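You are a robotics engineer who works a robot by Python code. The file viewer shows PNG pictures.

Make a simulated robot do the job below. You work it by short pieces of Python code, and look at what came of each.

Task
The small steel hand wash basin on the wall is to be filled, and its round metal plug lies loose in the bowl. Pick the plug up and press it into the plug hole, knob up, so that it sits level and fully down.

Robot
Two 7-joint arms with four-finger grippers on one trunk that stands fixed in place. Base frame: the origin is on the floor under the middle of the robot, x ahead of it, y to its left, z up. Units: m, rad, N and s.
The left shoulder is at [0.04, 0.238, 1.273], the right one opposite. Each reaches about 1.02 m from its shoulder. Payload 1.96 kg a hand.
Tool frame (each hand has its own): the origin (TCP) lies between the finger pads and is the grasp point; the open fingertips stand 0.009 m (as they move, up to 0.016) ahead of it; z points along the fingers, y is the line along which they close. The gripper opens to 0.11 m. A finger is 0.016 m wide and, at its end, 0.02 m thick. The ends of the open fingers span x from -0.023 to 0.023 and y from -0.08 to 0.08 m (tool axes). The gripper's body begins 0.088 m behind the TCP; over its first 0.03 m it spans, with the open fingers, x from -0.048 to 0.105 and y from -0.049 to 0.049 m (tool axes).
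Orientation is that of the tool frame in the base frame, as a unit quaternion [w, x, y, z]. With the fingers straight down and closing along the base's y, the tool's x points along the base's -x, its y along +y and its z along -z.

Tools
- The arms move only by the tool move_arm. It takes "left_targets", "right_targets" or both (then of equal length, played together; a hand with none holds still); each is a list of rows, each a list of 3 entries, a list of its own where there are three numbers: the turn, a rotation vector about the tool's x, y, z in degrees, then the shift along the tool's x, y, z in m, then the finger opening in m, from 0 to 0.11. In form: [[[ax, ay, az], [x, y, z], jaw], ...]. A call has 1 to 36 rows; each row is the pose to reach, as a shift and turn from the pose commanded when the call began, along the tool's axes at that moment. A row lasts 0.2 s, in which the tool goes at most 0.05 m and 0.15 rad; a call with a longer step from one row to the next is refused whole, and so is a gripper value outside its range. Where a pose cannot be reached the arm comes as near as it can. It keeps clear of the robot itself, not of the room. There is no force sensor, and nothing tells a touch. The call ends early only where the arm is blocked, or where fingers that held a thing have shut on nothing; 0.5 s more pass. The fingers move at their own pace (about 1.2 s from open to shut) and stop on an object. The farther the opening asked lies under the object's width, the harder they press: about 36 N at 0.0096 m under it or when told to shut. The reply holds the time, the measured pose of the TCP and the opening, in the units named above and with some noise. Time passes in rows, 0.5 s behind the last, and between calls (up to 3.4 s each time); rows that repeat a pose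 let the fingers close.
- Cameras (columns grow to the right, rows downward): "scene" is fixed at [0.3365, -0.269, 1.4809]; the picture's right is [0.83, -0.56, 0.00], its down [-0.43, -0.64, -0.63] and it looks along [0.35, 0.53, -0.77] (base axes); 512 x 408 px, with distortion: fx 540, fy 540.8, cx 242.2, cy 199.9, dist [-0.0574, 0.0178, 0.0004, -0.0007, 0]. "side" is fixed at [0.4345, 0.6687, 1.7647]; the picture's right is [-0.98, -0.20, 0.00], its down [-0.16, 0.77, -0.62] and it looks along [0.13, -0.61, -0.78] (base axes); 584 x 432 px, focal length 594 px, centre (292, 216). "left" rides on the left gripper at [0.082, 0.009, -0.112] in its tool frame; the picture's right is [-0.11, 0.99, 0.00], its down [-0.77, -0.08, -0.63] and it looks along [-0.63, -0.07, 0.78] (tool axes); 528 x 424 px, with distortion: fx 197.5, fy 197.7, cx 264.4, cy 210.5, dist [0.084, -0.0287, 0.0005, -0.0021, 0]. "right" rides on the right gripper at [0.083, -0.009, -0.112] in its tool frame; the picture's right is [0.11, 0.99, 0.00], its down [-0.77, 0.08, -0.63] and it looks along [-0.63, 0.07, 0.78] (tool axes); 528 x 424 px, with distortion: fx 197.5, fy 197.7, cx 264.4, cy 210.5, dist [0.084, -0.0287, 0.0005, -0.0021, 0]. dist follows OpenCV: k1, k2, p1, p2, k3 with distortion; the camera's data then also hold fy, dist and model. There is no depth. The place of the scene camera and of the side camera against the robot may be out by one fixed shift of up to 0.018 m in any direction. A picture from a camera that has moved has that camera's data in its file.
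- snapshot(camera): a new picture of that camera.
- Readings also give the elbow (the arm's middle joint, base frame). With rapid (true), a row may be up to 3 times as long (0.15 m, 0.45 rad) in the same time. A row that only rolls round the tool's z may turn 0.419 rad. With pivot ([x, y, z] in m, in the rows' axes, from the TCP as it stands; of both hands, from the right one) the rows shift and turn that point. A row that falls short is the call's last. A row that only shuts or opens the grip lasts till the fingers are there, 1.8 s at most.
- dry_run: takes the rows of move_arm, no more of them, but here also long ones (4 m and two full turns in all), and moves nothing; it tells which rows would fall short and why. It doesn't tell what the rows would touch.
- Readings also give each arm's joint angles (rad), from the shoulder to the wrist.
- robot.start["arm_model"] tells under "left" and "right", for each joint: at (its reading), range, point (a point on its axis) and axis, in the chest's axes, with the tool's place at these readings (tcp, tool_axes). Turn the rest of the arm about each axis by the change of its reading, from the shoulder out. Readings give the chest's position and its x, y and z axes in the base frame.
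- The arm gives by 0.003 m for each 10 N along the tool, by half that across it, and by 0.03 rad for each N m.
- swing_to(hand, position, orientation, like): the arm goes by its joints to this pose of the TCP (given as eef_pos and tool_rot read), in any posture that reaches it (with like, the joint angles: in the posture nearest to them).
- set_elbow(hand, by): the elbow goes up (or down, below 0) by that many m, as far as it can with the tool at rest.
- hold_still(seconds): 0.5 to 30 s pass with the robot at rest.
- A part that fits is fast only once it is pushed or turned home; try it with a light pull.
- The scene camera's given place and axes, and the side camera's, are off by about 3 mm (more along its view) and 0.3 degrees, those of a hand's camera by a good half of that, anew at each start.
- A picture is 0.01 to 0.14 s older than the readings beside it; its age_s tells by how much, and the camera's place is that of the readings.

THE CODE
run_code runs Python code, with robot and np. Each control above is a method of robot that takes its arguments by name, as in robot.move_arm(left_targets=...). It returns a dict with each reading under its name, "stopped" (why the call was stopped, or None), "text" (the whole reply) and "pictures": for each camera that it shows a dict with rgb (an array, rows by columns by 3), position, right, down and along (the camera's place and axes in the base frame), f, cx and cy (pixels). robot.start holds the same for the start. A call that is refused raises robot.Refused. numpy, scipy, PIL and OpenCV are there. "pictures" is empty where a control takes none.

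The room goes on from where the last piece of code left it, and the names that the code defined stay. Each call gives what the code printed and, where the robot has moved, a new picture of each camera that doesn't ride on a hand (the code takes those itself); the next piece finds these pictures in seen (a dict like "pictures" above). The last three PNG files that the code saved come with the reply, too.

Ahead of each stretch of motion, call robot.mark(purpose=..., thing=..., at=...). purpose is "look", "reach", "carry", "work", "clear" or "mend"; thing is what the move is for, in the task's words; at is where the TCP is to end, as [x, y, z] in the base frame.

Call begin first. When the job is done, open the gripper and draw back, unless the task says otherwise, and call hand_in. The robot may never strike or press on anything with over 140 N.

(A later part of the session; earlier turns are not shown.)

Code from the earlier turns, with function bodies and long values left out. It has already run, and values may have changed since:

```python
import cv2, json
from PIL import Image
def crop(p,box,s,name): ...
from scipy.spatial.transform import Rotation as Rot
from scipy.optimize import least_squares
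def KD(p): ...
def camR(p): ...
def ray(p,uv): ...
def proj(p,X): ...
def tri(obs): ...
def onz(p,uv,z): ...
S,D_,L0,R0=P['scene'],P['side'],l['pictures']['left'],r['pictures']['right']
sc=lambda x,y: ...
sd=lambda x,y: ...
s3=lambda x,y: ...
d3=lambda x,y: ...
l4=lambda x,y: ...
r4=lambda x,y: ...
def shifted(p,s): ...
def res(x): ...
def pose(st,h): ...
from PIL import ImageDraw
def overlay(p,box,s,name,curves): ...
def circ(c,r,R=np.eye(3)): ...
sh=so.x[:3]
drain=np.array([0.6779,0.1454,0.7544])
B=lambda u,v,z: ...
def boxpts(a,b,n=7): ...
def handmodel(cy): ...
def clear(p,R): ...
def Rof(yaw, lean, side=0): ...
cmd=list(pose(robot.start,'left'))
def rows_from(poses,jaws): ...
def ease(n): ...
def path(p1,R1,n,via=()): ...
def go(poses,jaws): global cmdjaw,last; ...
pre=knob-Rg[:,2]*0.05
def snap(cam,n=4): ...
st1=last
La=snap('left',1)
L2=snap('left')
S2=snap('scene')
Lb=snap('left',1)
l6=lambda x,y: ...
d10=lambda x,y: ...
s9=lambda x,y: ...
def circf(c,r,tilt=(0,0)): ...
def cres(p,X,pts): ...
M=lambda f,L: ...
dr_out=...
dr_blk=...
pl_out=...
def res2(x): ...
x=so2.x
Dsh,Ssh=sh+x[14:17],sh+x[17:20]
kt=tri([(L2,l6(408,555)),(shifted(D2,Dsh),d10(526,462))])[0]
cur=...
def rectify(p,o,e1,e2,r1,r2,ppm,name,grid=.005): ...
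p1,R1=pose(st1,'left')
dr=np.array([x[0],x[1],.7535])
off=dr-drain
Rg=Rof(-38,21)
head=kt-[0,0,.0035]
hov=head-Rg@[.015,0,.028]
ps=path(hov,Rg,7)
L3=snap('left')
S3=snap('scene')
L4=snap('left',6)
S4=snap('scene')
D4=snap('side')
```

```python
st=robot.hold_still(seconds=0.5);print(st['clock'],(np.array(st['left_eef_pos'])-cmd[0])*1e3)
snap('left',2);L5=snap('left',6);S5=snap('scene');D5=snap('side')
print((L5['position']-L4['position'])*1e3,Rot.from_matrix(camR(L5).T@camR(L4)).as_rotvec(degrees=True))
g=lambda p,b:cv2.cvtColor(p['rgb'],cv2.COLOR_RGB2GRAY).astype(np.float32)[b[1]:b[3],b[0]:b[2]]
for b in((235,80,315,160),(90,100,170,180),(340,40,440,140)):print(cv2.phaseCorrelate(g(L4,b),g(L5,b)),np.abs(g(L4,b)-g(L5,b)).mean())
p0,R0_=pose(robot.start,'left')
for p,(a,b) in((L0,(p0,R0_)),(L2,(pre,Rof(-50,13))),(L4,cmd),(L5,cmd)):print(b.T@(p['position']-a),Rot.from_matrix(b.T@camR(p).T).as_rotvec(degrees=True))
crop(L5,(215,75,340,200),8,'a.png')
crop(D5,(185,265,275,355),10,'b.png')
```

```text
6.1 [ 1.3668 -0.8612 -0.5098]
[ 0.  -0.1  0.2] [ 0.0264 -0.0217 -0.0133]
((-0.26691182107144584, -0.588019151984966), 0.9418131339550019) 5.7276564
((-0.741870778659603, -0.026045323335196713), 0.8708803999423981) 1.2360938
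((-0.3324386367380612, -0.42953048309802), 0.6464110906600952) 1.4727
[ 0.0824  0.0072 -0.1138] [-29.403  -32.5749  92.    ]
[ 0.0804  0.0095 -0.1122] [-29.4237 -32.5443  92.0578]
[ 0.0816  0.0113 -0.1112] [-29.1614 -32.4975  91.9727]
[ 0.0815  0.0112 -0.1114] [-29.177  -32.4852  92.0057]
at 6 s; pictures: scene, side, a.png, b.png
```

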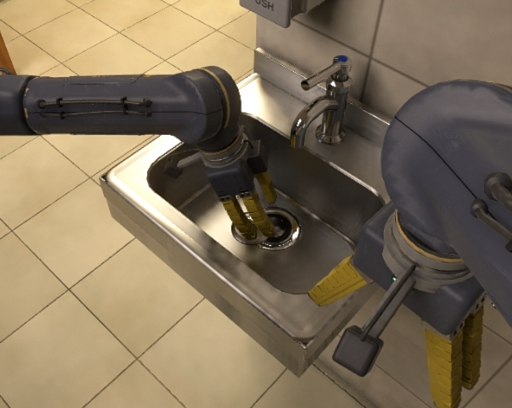

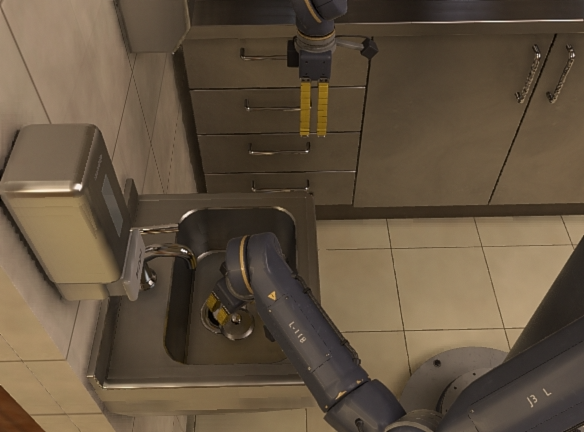

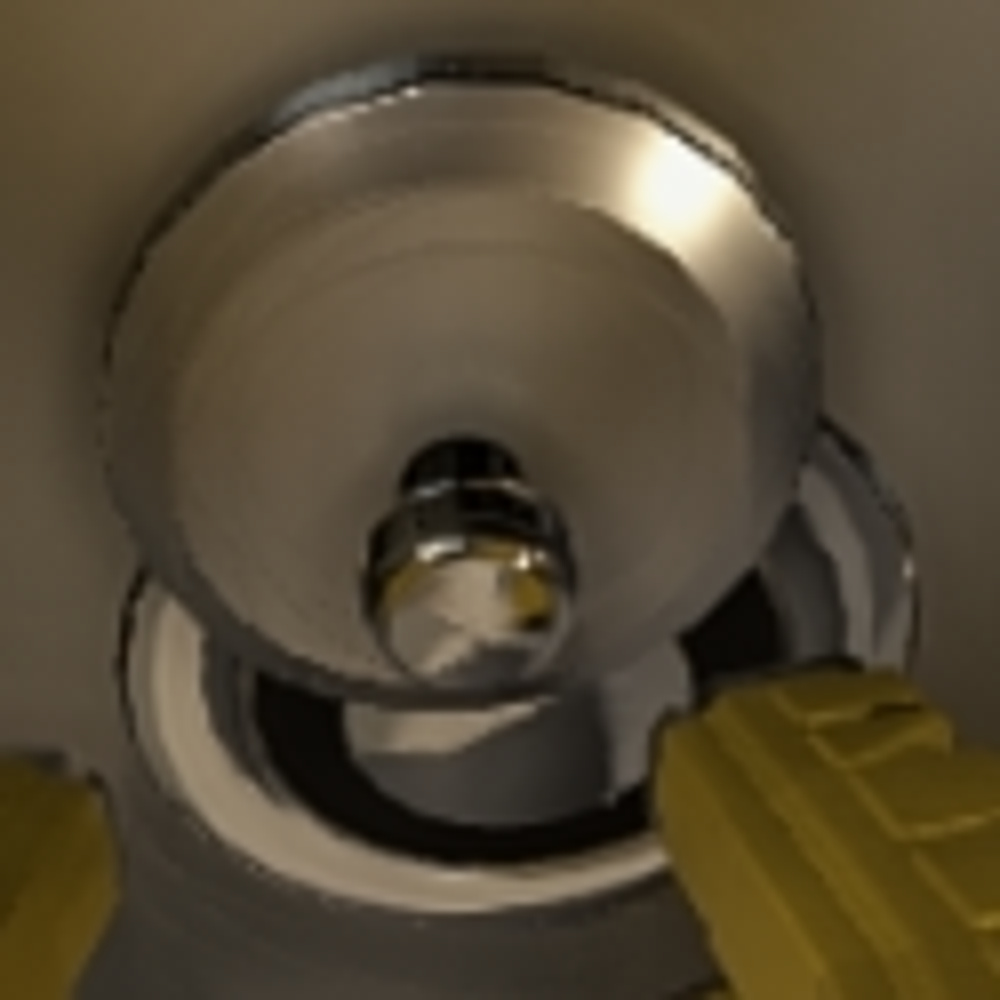

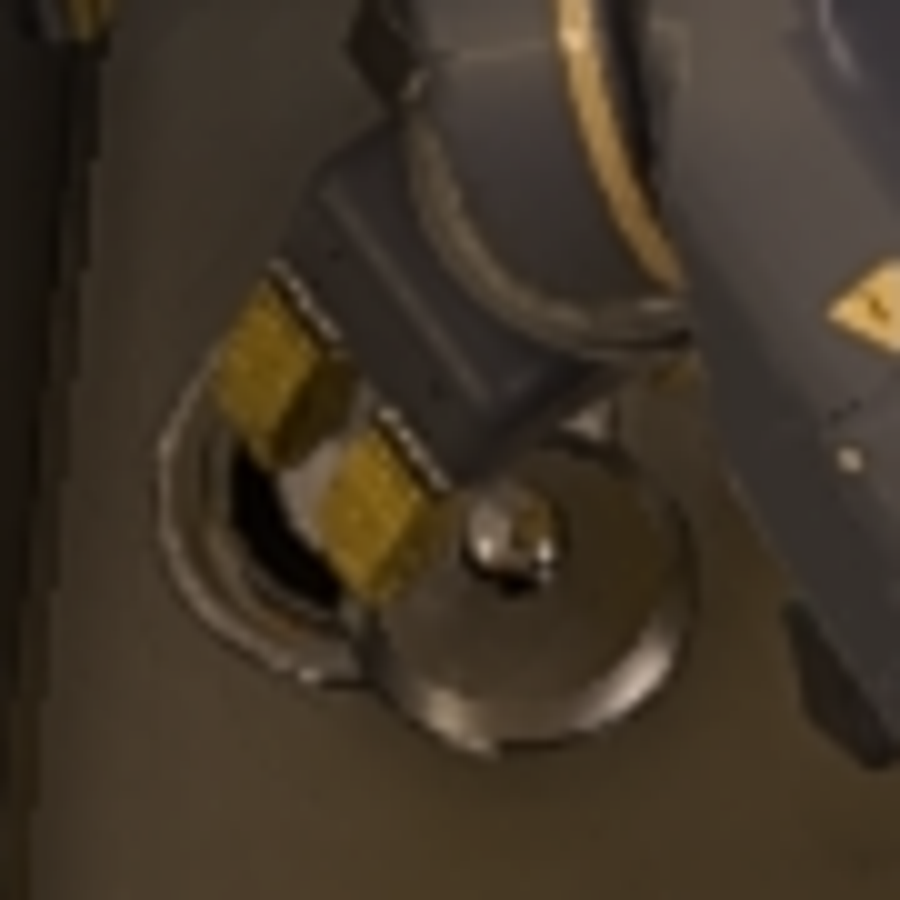

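```python
l8=lambda x,y:(215+x/8-.5,75+y/8-.5); s9b=lambda x,y:(205+x/9-.5,170+y/9-.5)
dr_out['L5']=M(l8,[(825,415),(875,465),(915,550),(920,620),(140,570),(113,660),(130,740),(200,828),(320,890),(470,920),(600,902)])
dr_blk['L5']=M(l8,[(250,690),(270,755),(340,820),(430,855),(510,863),(600,848),(645,830),(760,585),(780,640)])
pl5=dict(L5=M(l8,[(470,78),(600,93),(700,145),(780,230),(820,340),(810,450),(760,560),(680,638),(540,697),(420,706),(300,685),(200,630),(135,545),(103,430),(120,310),(185,205),(270,132),(370,90)]),
 D=M(d10,[(695,570),(680,510),(630,460),(675,665),(600,725),(520,746),(440,735),(375,685)]),
 S=M(s9b,[(233,520),(250,580),(310,640),(400,668),(470,660),(540,622)]))
def pert(p,R,dt,dr_,w=np.zeros(3)):
    q=dict(p);q['position']=p['position']+R@dt+w;C=Rot.from_rotvec(R@dr_).as_matrix()
    for k in('right','down','along'):q[k]=C@p[k]
    return q
Rh=cmd[1].copy();ph=cmd[0].copy()
def cams(x): return dict(L=pert(L2,Rof(-50,13),x[20:23],x[23:26],x[26:29]),L5=pert(L5,Rh,x[20:23],x[23:26],x[29:32]),L0=pert(L0,R0_,x[20:23],x[23:26],x[32:35]),D=shifted(D5,sh+x[14:17]),S=shifted(S5,sh+x[17:20]))
def res3(x):
    C=cams(x);o=[]
    for k in('L','L5','D','S'):
        o+=cres(C[k],circf(x[:3],x[3]),dr_out[k]);o+=cres(C[k],circf([x[0],x[1],x[4]],x[5]),dr_blk[k])
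    for k in('L5','D','S'):o+=cres(C[k],circf(x[6:9],x[9],x[10:12]),pl5[k])
    for k in('L','D','S'):o+=cres(C[k],circf([x[35],x[36],x[8]],x[9]),pl_out[k])
    n=Rot.from_rotvec([x[10],x[11],0]).apply([0,0,1])
    o+=list(proj(C['L5'],x[6:9]+n*x[12])[0]-l8(474,620))+list(proj(C['D'],x[6:9]+n*x[12])[0]-d10(512,530))
    o+=list(x[14:20]/.004*.5)+[x[13]]+list(x[20:23]/.0017*.5)+list(x[23:26]/.003*.5)+list(x[26:35]/.001*.5)
    o+=list(proj(C['L0'],[x[0],x[1],x[4]])[0]-l4(671,441))
    return np.array(o)
x0=np.r_[x[:6],.652,.168,.759,.033,0,0,.022,np.zeros(22),x[6:8]]
so3=least_squares(res3,x0,x_scale=.001,diff_step=None);y=so3.x
print('drain',y[:4],'black',y[4:6],'plug',y[6:10],np.degrees(y[10:12]),y[12],'\nshifts',y[14:35].reshape(-1,3)*1e3,np.std(so3.fun))
print('sd',np.sqrt(np.diag(np.linalg.inv(so3.jac.T@so3.jac)))[:13]*.5*1e3)
kt=y[6:9]+Rot.from_rotvec([y[10],y[11],0]).apply([0,0,y[12]]);print(kt,Rh.T@(kt-np.array(st['left_eef_pos'])))
C=cams(y)
cur=[(circf(y[:3],y[3]),'red'),(circf([y[0],y[1],y[4]],y[5]),'red'),(circf(y[6:9],y[9],y[10:12]),'lime'),(circf(kt-[0,0,.002],.009),'cyan'),(circf(kt-[0,0,.007],.009),'cyan'),(circf(kt-[0,0,.016],.0055),'yellow'),(circf(y[6:9]+[0,0,.003],.027,y[10:12]),'lime')]
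pm,Rm=pose(st,'left')
fing=[(pm+np.array([[sx*.007,sy*.023,.015],[sx*.023,sy*.023,.015],[sx*.023,sy*.043,.015],[sx*.007,sy*.043,.015],[sx*.007,sy*.023,.015]])@Rm.T,'magenta') for sx in(1,-1) for sy in(1,-1)]
overlay(C['L5'],(190,75,350,225),6,'a.png',cur+fing);overlay(C['D'],(185,265,275,355),10,'b.png',cur+fing);overlay(C['S'],(205,170,305,270),9,'c.png',cur+fing)
```

```text
drain [0.6825 0.1441 0.751  0.0457] black [0.7527 0.0305] plug [0.6509 0.1637 0.7566 0.0336] [ 0.0352 -0.387 ] 0.021199627592706508 
shifts [[ 2.7194  1.7317  2.0771]
 [ 4.4788 -2.8655 -1.4372]
 [-1.1495 -1.4899  0.4088]
 [ 2.973  -2.4452 -1.5254]
 [-0.375   1.01   -1.0324]
 [-0.4155 -1.8298  1.0775]
 [ 0.3406  0.8906 -0.0851]] 0.4244787423860392
sd [1.3946 1.3816 2.0229 0.2268 2.0189 0.1796 1.3732 1.3671 2.0255 0.1877
 8.5315 8.6345 0.5573]
[0.6507 0.1637 0.7778] [0.0232 0.008  0.0238]
at 6 s; pictures: a.png, b.png, c.png
```

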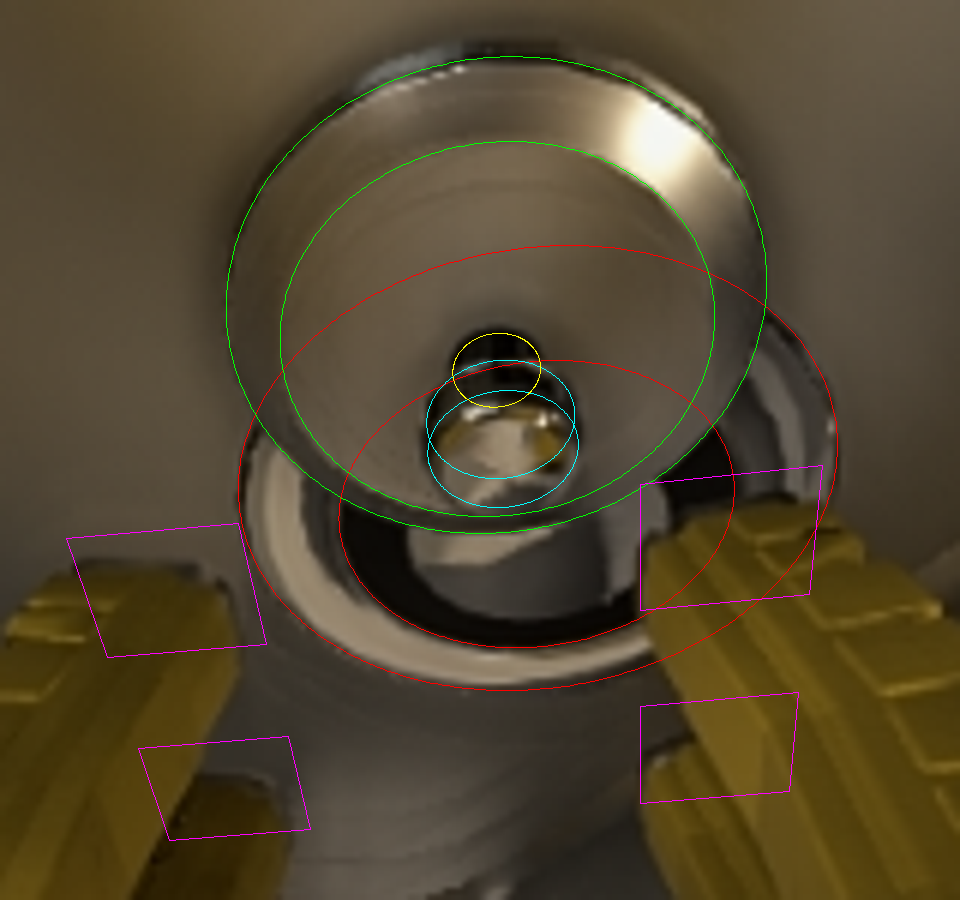

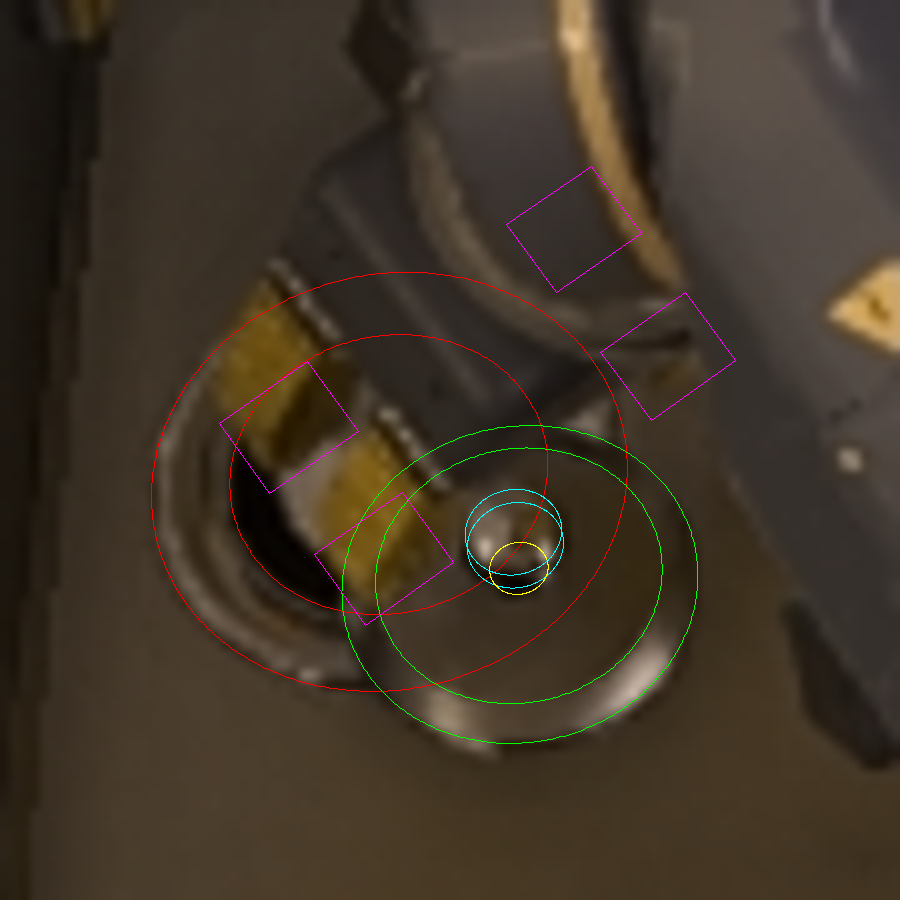

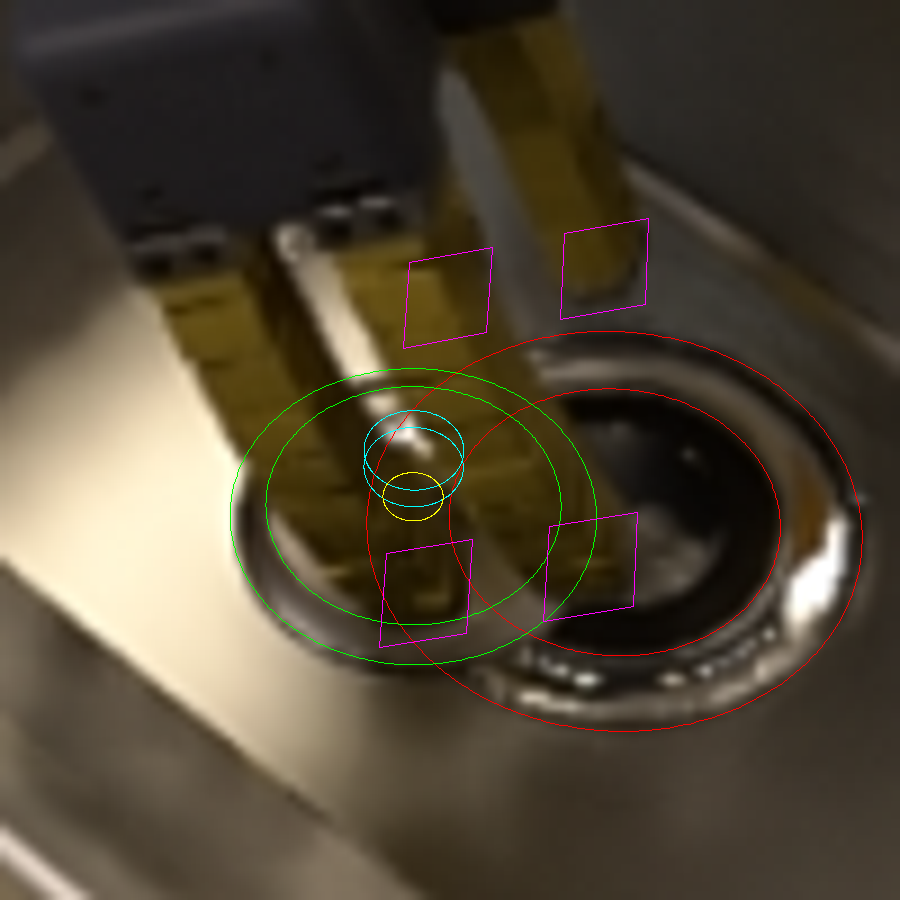

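```python
dr=np.array([y[0],y[1],.7527]);off=dr-drain
head=kt-[0,0,.0045]
pg=head-Rg@[.015,-.001,.0055]-0.5*(pm-cmd[0])
ps=path(pg,Rg,5,via=[pg+[0,0,.014]])
for p,R in ps: print(p,np.round(clear(p-off,R),3),(p+R@[.023,0,.015])[2])
robot.mark(purpose='reach',thing='plug',at=pg.tolist())
go(ps+[ps[-1]],[.045]*5+[0.0])
snap('left',2);L6=snap('left');S6=snap('scene');D6=snap('side');st6=last
mount=lambda p:pert(p,cmd[1],y[20:23],y[23:26])
Dsh,Ssh=sh+y[14:17],sh+y[17:20]
overlay(mount(L6),(185,95,345,245),6,'a.png',cur);overlay(shifted(D6,Dsh),(185,265,275,355),10,'b.png',cur);overlay(shifted(S6,Ssh),(205,170,305,270),9,'c.png',cur)
```

```text
[0.6559 0.1516 0.8066] [0.035 0.022] 0.7843768655251278
[0.6579 0.1544 0.8009] [0.034 0.019] 0.7786470258127315
[0.6595 0.1566 0.7935] [0.036 0.017] 0.7712976003288886
[0.6601 0.1574 0.787 ] [0.038 0.016] 0.7647121865278184
[0.6601 0.1575 0.7841] [0.039 0.016] 0.7618344825479763
stopped None meas [0.6602 0.1574 0.7875] err mm [ 0.0628 -0.0815  3.4193] rot err deg [ 0.1394  0.2338 -0.0918] jaw 0.019 elbow [0.3238, 0.4184, 0.9861]
at 8 s; pictures: scene, side, a.png, b.png, c.png
```

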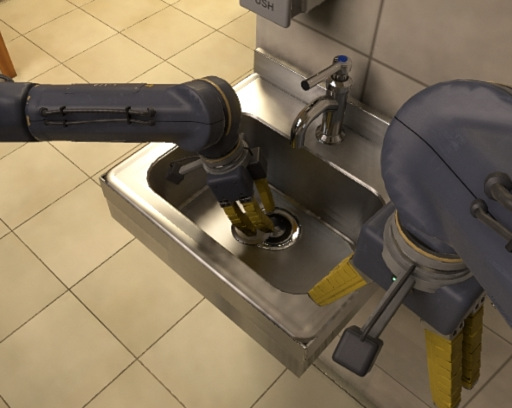

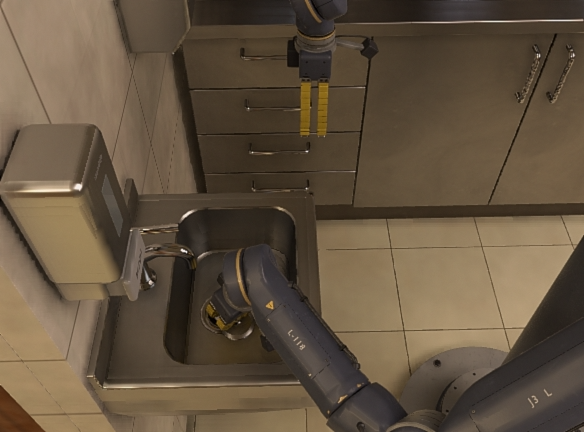

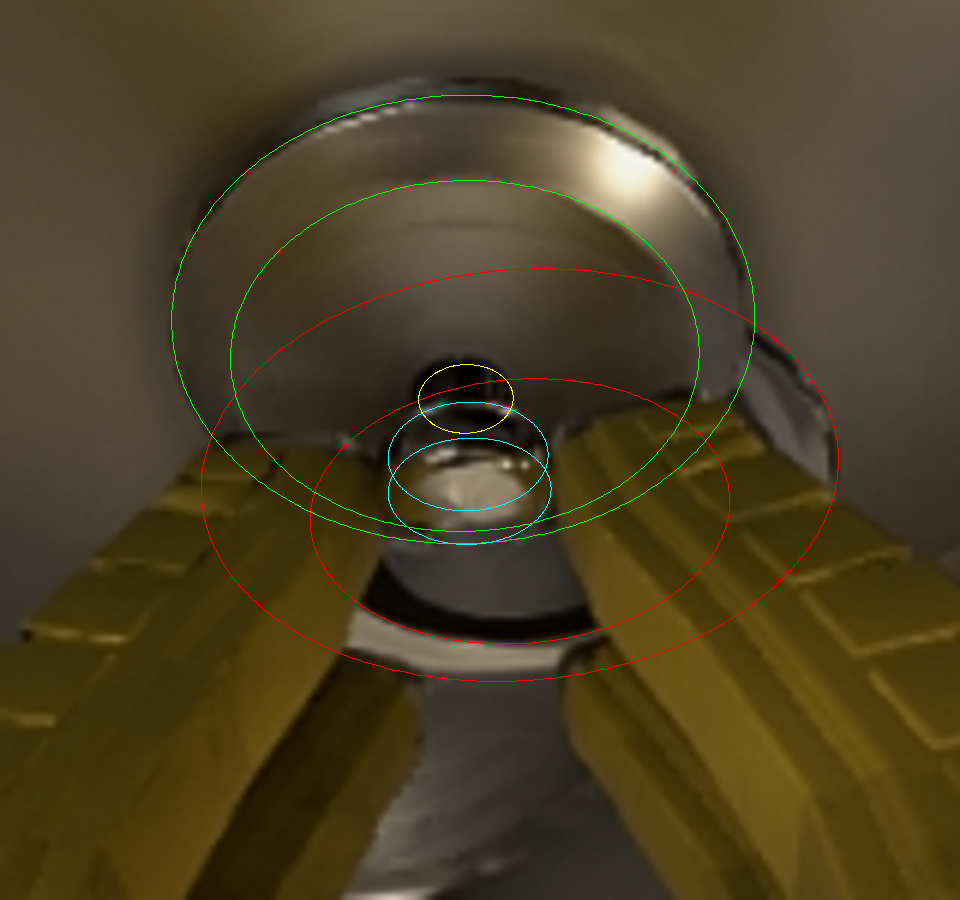

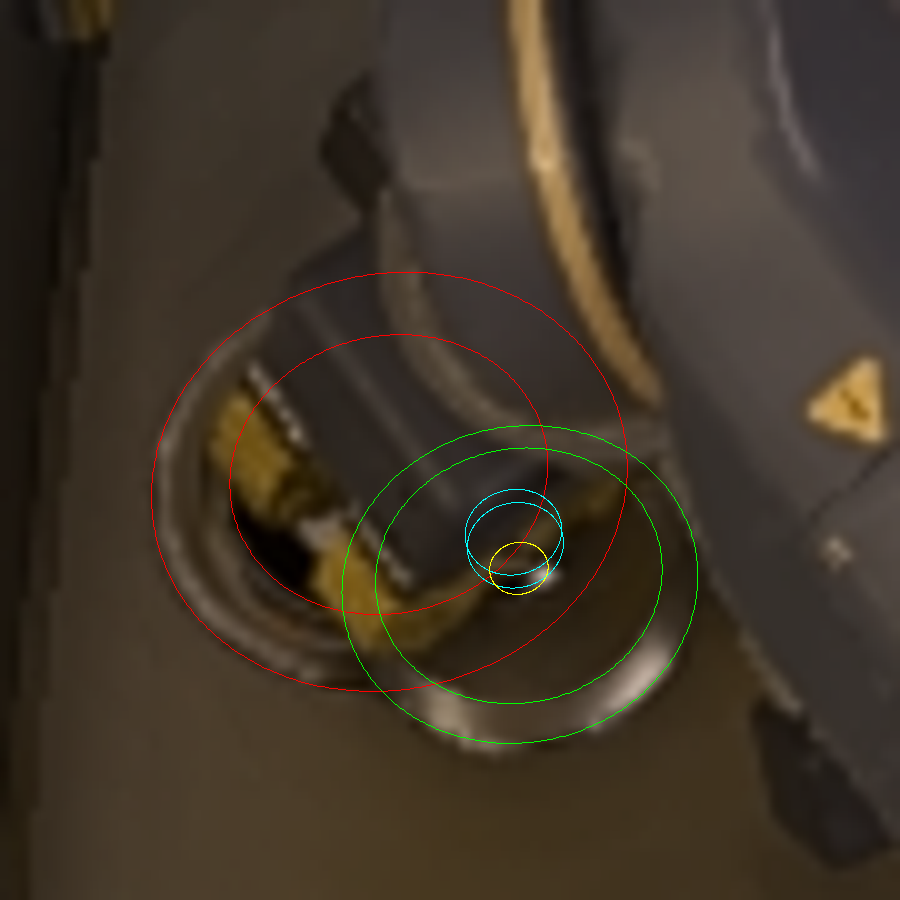

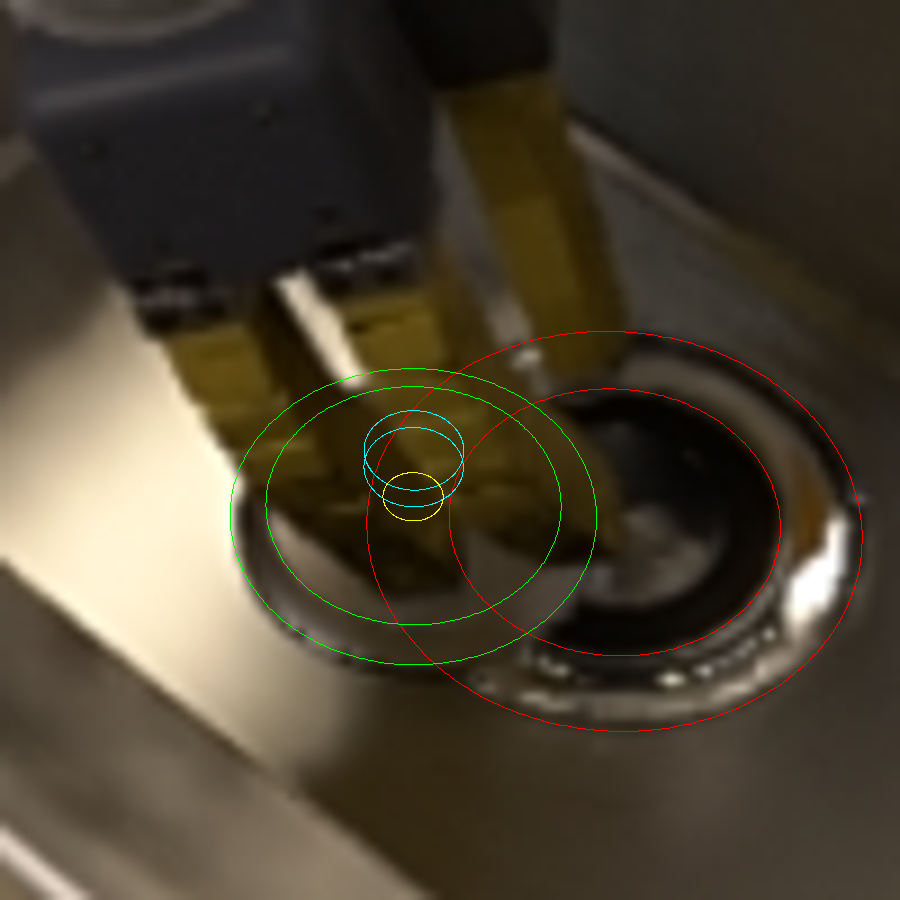

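```python
pm6,Rm6=pose(st6,'left')
plug_t=Rg.T@(y[6:9]-pm6);print(plug_t)
Rd=Rof(-16,21)
ph2=np.array([dr[0],dr[1],y[8]+.008])-Rd@plug_t
ps=path(ph2,Rd,9,via=[pg+[0,0,.03],ph2+[-.004,0,.012]])
for p,R in ps: print(p,np.round(clear(p-off,R),3),p+R@plug_t)
print(clear(ph2-off-[0,0,.02],Rd))
robot.mark(purpose='carry',thing='plug',at=(ph2-[0,0,.008]).tolist())
go(ps,0.0)
snap('left',2);L7=snap('left',6);S7=snap('scene');D7=snap('side');st7=last
pm7,Rm7=pose(st7,'left');pc=pm7+Rm7@Rm6.T@(y[6:9]-pm6);print(pc,pc-dr)
def plugcur(pc): return [(circf(y[:3],y[3]),'red'),(circf([y[0],y[1],y[4]],y[5]),'red'),(circf(pc,y[9]),'lime'),(circf(pc+[0,0,.019],.009),'cyan')]
cur=plugcur(pc)
overlay(mount(L7),(185,85,345,235),6,'a.png',cur);overlay(shifted(D7,Dsh),(185,265,275,355),10,'b.png',cur);overlay(shifted(S7,Ssh),(220,175,320,275),9,'c.png',cur)
```

```text
[ 0.0215 -0.0008  0.0248]
[0.6602 0.1574 0.787 ] [0.038 0.017] [0.6508 0.1636 0.7562]
[0.6614 0.1568 0.7938] [0.035 0.02 ] [0.6518 0.1626 0.7629]
[0.6651 0.1549 0.8006] [0.03  0.022] [0.6552 0.1602 0.7697]
[0.6715 0.1515 0.8048] [0.024 0.022] [0.6613 0.1563 0.7739]
[0.6792 0.1477 0.8054] [0.017 0.024] [0.6687 0.1517 0.7745]
[0.6862 0.1444 0.8032] [0.011 0.024] [0.6755 0.1478 0.7723]
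[0.6909 0.1424 0.7997] [0.009 0.024] [0.68   0.1453 0.7688]
[0.693  0.1418 0.7967] [0.009 0.022] [0.682  0.1443 0.7658]
[0.6935 0.1417 0.7955] [0.009 0.022] [0.6825 0.1441 0.7646]
(np.float64(0.015878250593273163), np.float64(0.021838528324315643))
stopped None meas [0.6952 0.1413 0.7962] err mm [ 1.6852 -0.4297  0.7   ] rot err deg [ 0.3708 -0.1067  0.0584] jaw 0.0186 elbow [0.3463, 0.3753, 0.9816]
[0.6844 0.1438 0.7653] [ 0.0019 -0.0003  0.0126]
at 11 s; pictures: scene, side, a.png, b.png, c.png
```

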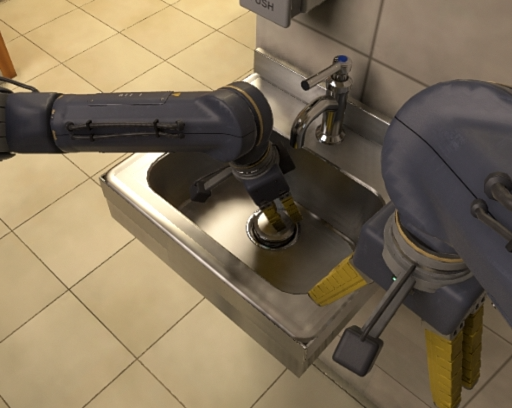

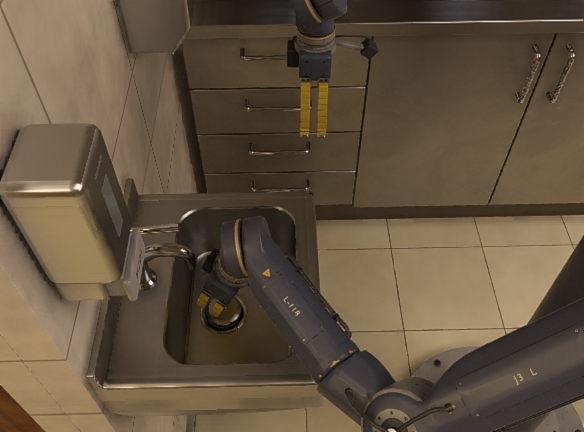

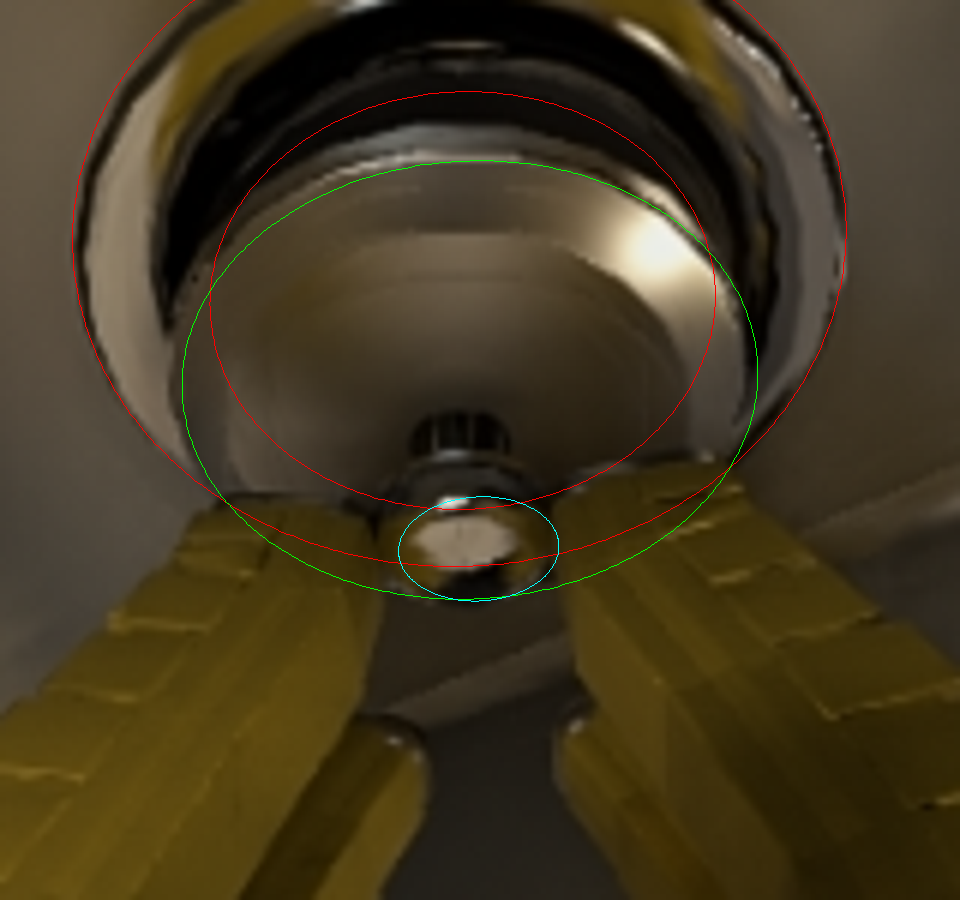

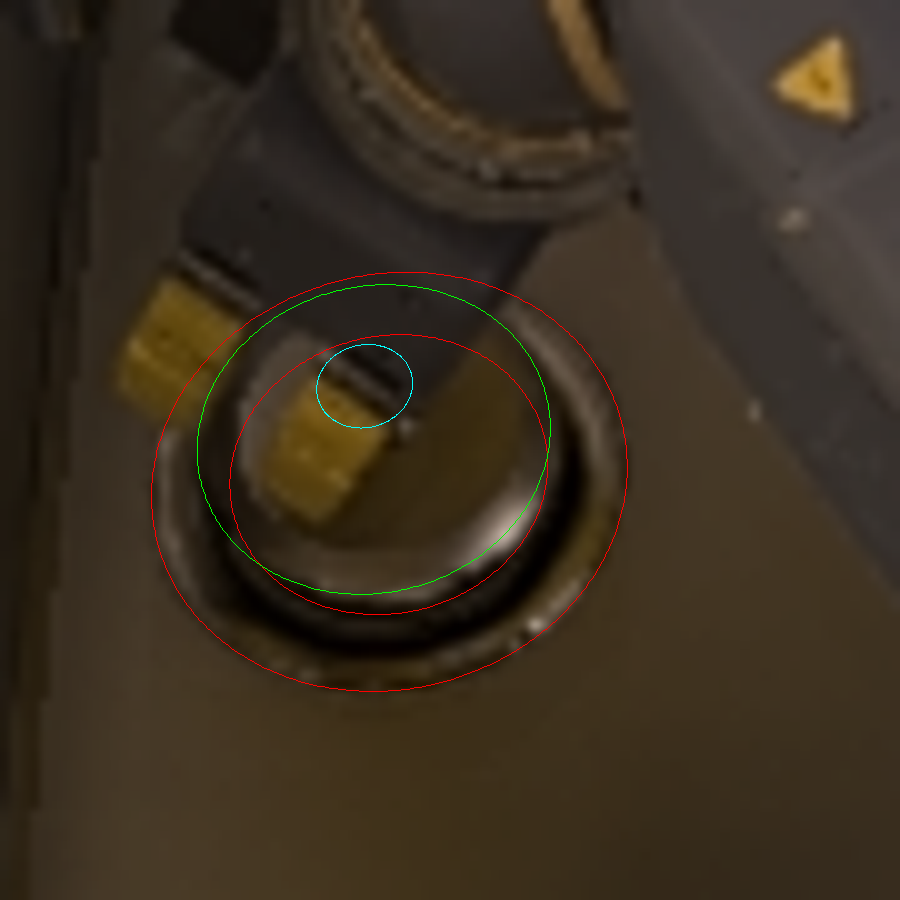

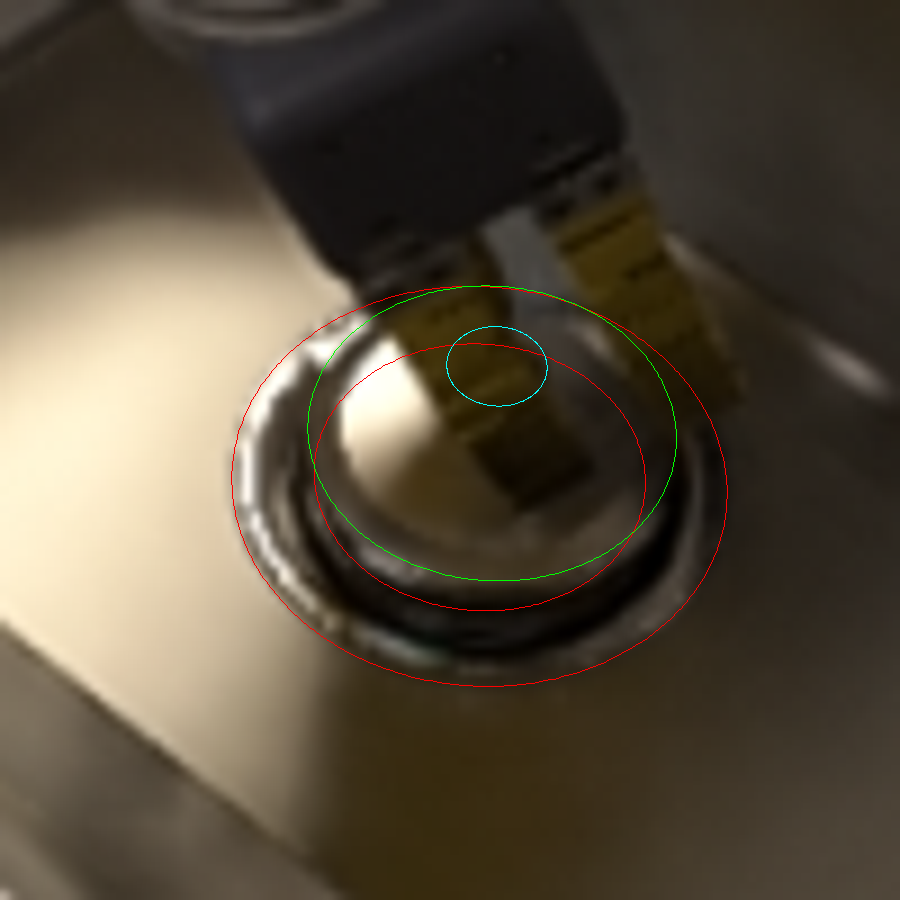

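```python
def bright(p,g=.6):
    q=dict(p);q['rgb']=(255*(p['rgb']/255.)**g).astype(np.uint8);return q
crop(bright(L7),(190,60,335,195),7,'a.png');crop(bright(L6),(190,60,335,195),7,'b.png');crop(bright(S7),(238,195,308,260),14,'c.png')
```

```text
at 11 s; pictures: a.png, b.png, c.png
```

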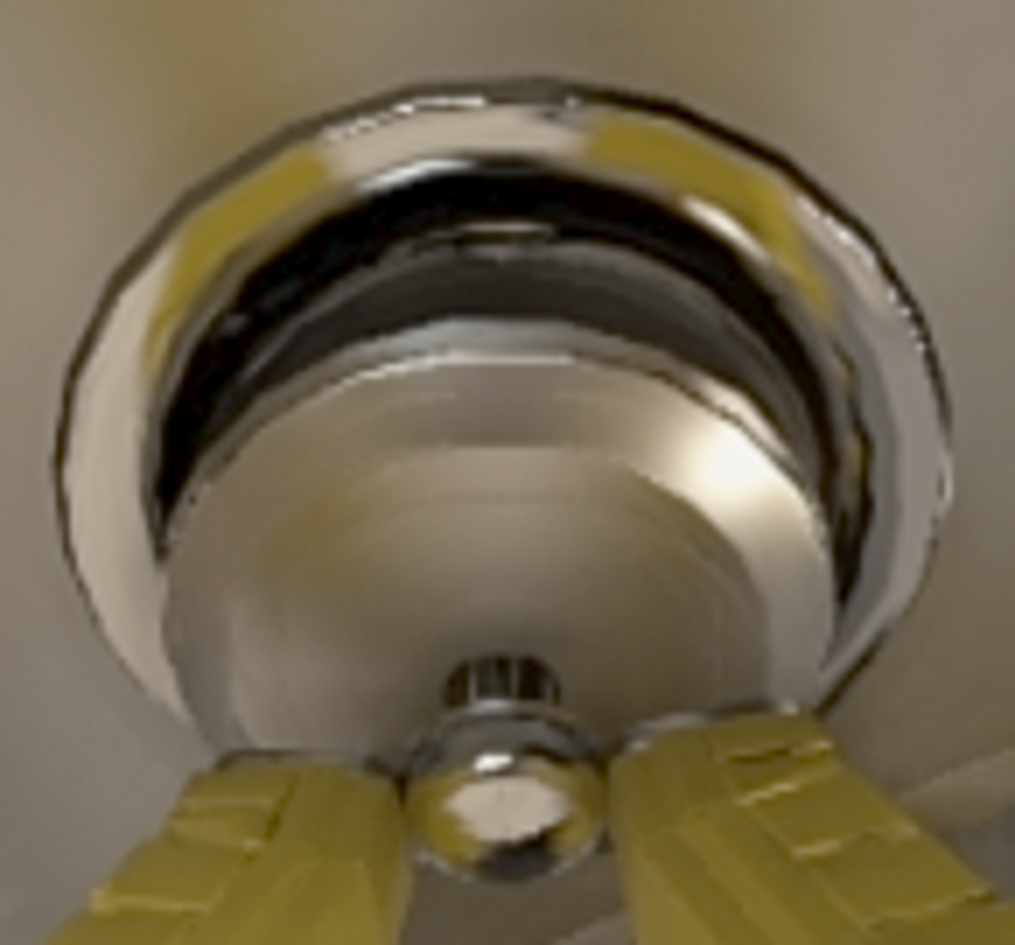

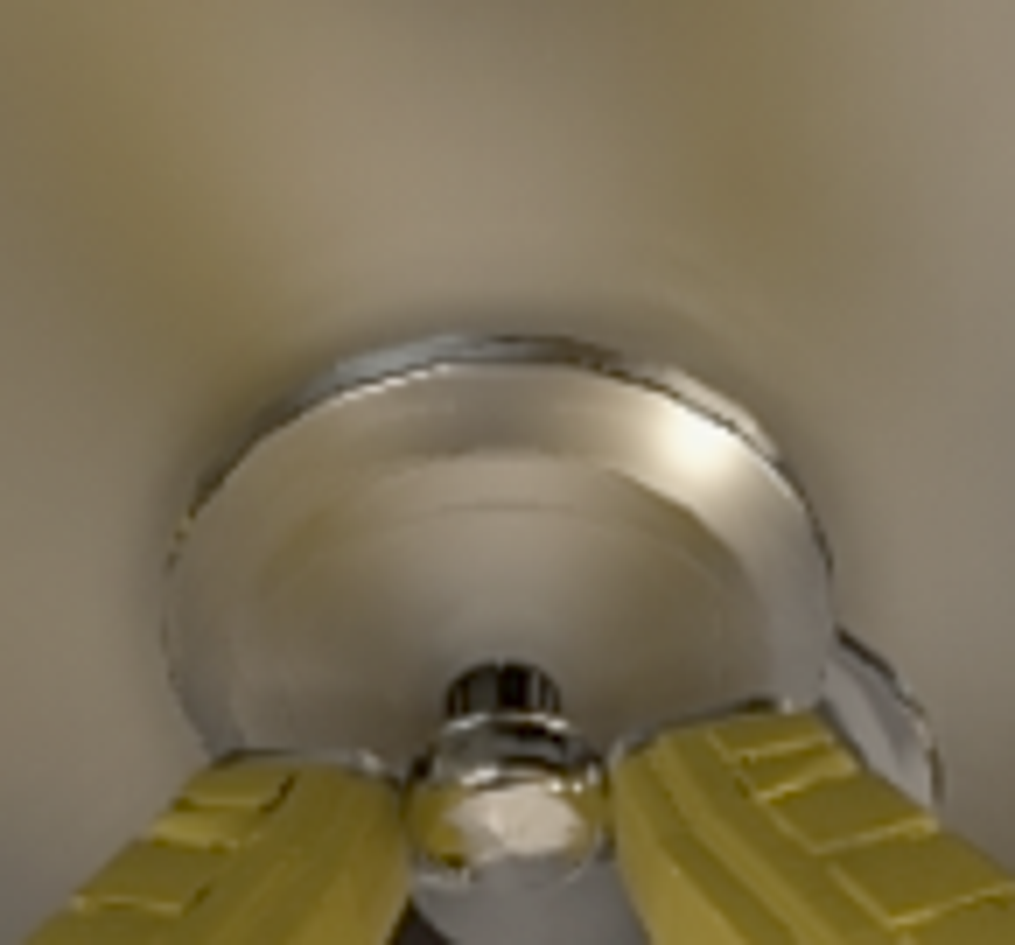

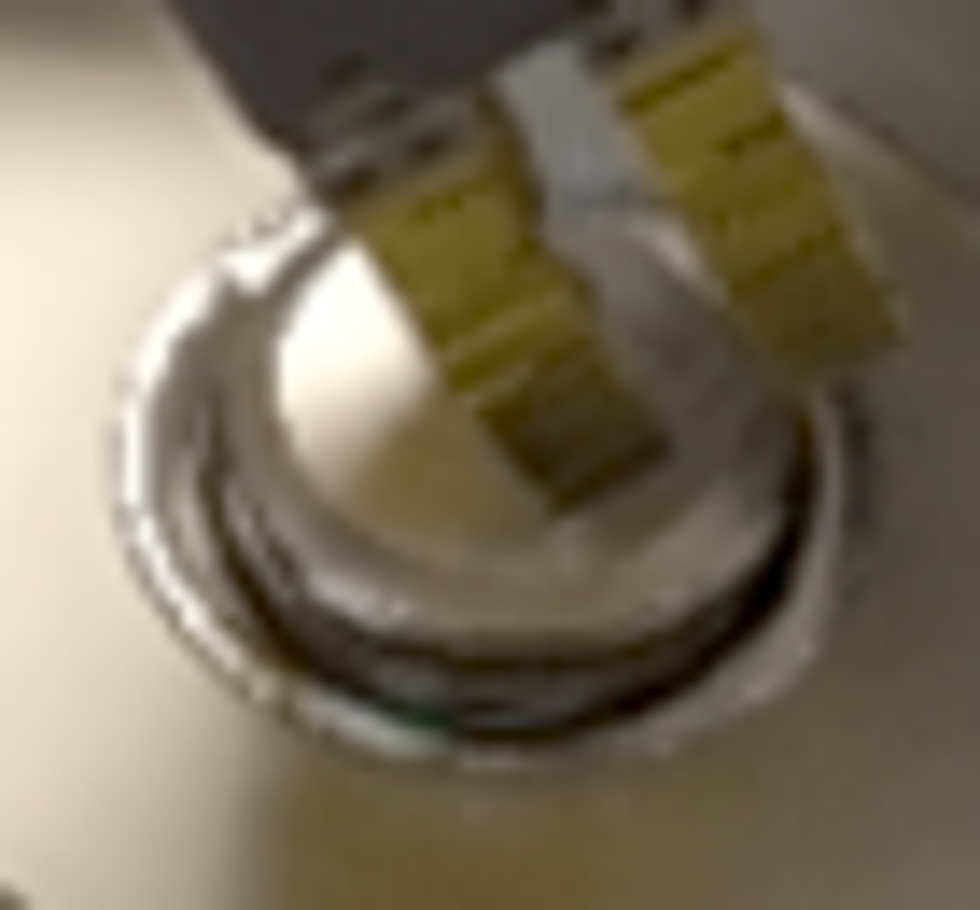

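```python
l7=lambda x,y:(190+x/7-.5,60+y/7-.5); s14=lambda x,y:(238+x/14-.5,195+y/14-.5)
dr_out['L7']=M(l7,[(52,465),(66,365),(110,280),(190,192),(300,122),(420,85),(540,76),(670,100),(790,158),(880,245),(935,345),(951,450),(938,550),(895,632),(830,710),(68,565),(115,655),(180,718)])
dr_blk['L7']=M(l7,[(250,405),(310,330),(400,277),(500,258),(600,268),(700,315),(770,385)])
pl7=M(l7,[(162,620),(172,550),(205,490),(260,430),(340,380),(420,355),(500,349),(600,358),(690,395),(765,450),(815,525),(836,610),(825,680),(175,700),(205,752)])
pl6=M(l7,[(162,625),(172,555),(205,497),(260,440),(340,392),(420,365),(500,360),(600,368),(690,402),(765,455),(815,530),(835,610),(825,680),(175,700),(205,755)])
pl7in=M(l7,[(400,458),(500,443),(600,457),(690,502),(745,570),(765,640),(228,660),(240,730)])
pl6in=M(l7,[(400,465),(500,452),(600,463),(690,510),(745,575),(765,640),(230,660),(242,730)])
pl7S=M(s14,[(225,400),(250,500),(320,585),(420,628),(520,640),(640,622),(730,570),(790,480),(320,230),(265,290)])
pl7Sin=M(s14,[(275,370),(295,290),(345,240),(295,455),(360,530),(450,572)])
c7=mount(L7);c6=pert(L6,Rg,y[20:23],y[23:26]);cS=shifted(S7,Ssh);cD=shifted(D7,Dsh)
def res4(x):
    c=shifted(c7,x[0:3]);n=Rot.from_rotvec([x[6],x[7],0]).apply([0,0,1])
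    o=cres(c,circf(y[:3],y[3]),dr_out['L7'])+cres(c,circf(x[3:6],y[9],x[6:8]),pl7)+cres(cS,circf(x[3:6]-n*.001,y[9],x[6:8]),pl7S)
    o+=cres(c,circf(x[3:6]+n*.003,.027,x[6:8]),pl7in)+cres(cS,circf(x[3:6]+n*.003,.027,x[6:8]),pl7Sin)
    o+=cres(c,circf([y[0],y[1],x[8]],x[9]),dr_blk['L7'])
    o+=list(proj(c,x[3:6]+n*.019)[0]-l7(507,820))
    return np.r_[o,x[:3]/.002*.5]
s4=least_squares(res4,np.r_[0,0,0,pc,0,0,.752,.0305],x_scale=.001);w=s4.x
print('cam',w[:3]*1e3,'plug',w[3:6],'rel',(w[3:6]-y[:3])*1e3,'tilt',np.degrees(w[6:8]),w[8:],np.std(s4.fun))
cur=[(circf(y[:3],y[3]),'red'),(circf([y[0],y[1],w[8]],w[9]),'red'),(circf(w[3:6],y[9],w[6:8]),'lime'),(circf(w[3:6]-[0,0,.004],y[9],w[6:8]),'lime'),(circf(w[3:6]+[0,0,.019],.009),'cyan')]
overlay(bright(shifted(c7,w[:3])),(190,60,335,195),7,'a.png',cur);overlay(bright(cS),(238,195,308,260),14,'b.png',cur);overlay(bright(cD),(192,278,257,343),14,'c.png',cur)
```

```text
cam [-0.8058 -0.0041  0.265 ] plug [0.6827 0.1425 0.7663] rel [ 0.2046 -1.5838 15.2427] tilt [-0.9206 -4.0569] [0.7484 0.0305] 0.37819318616636993
at 11 s; pictures: a.png, b.png, c.png
```

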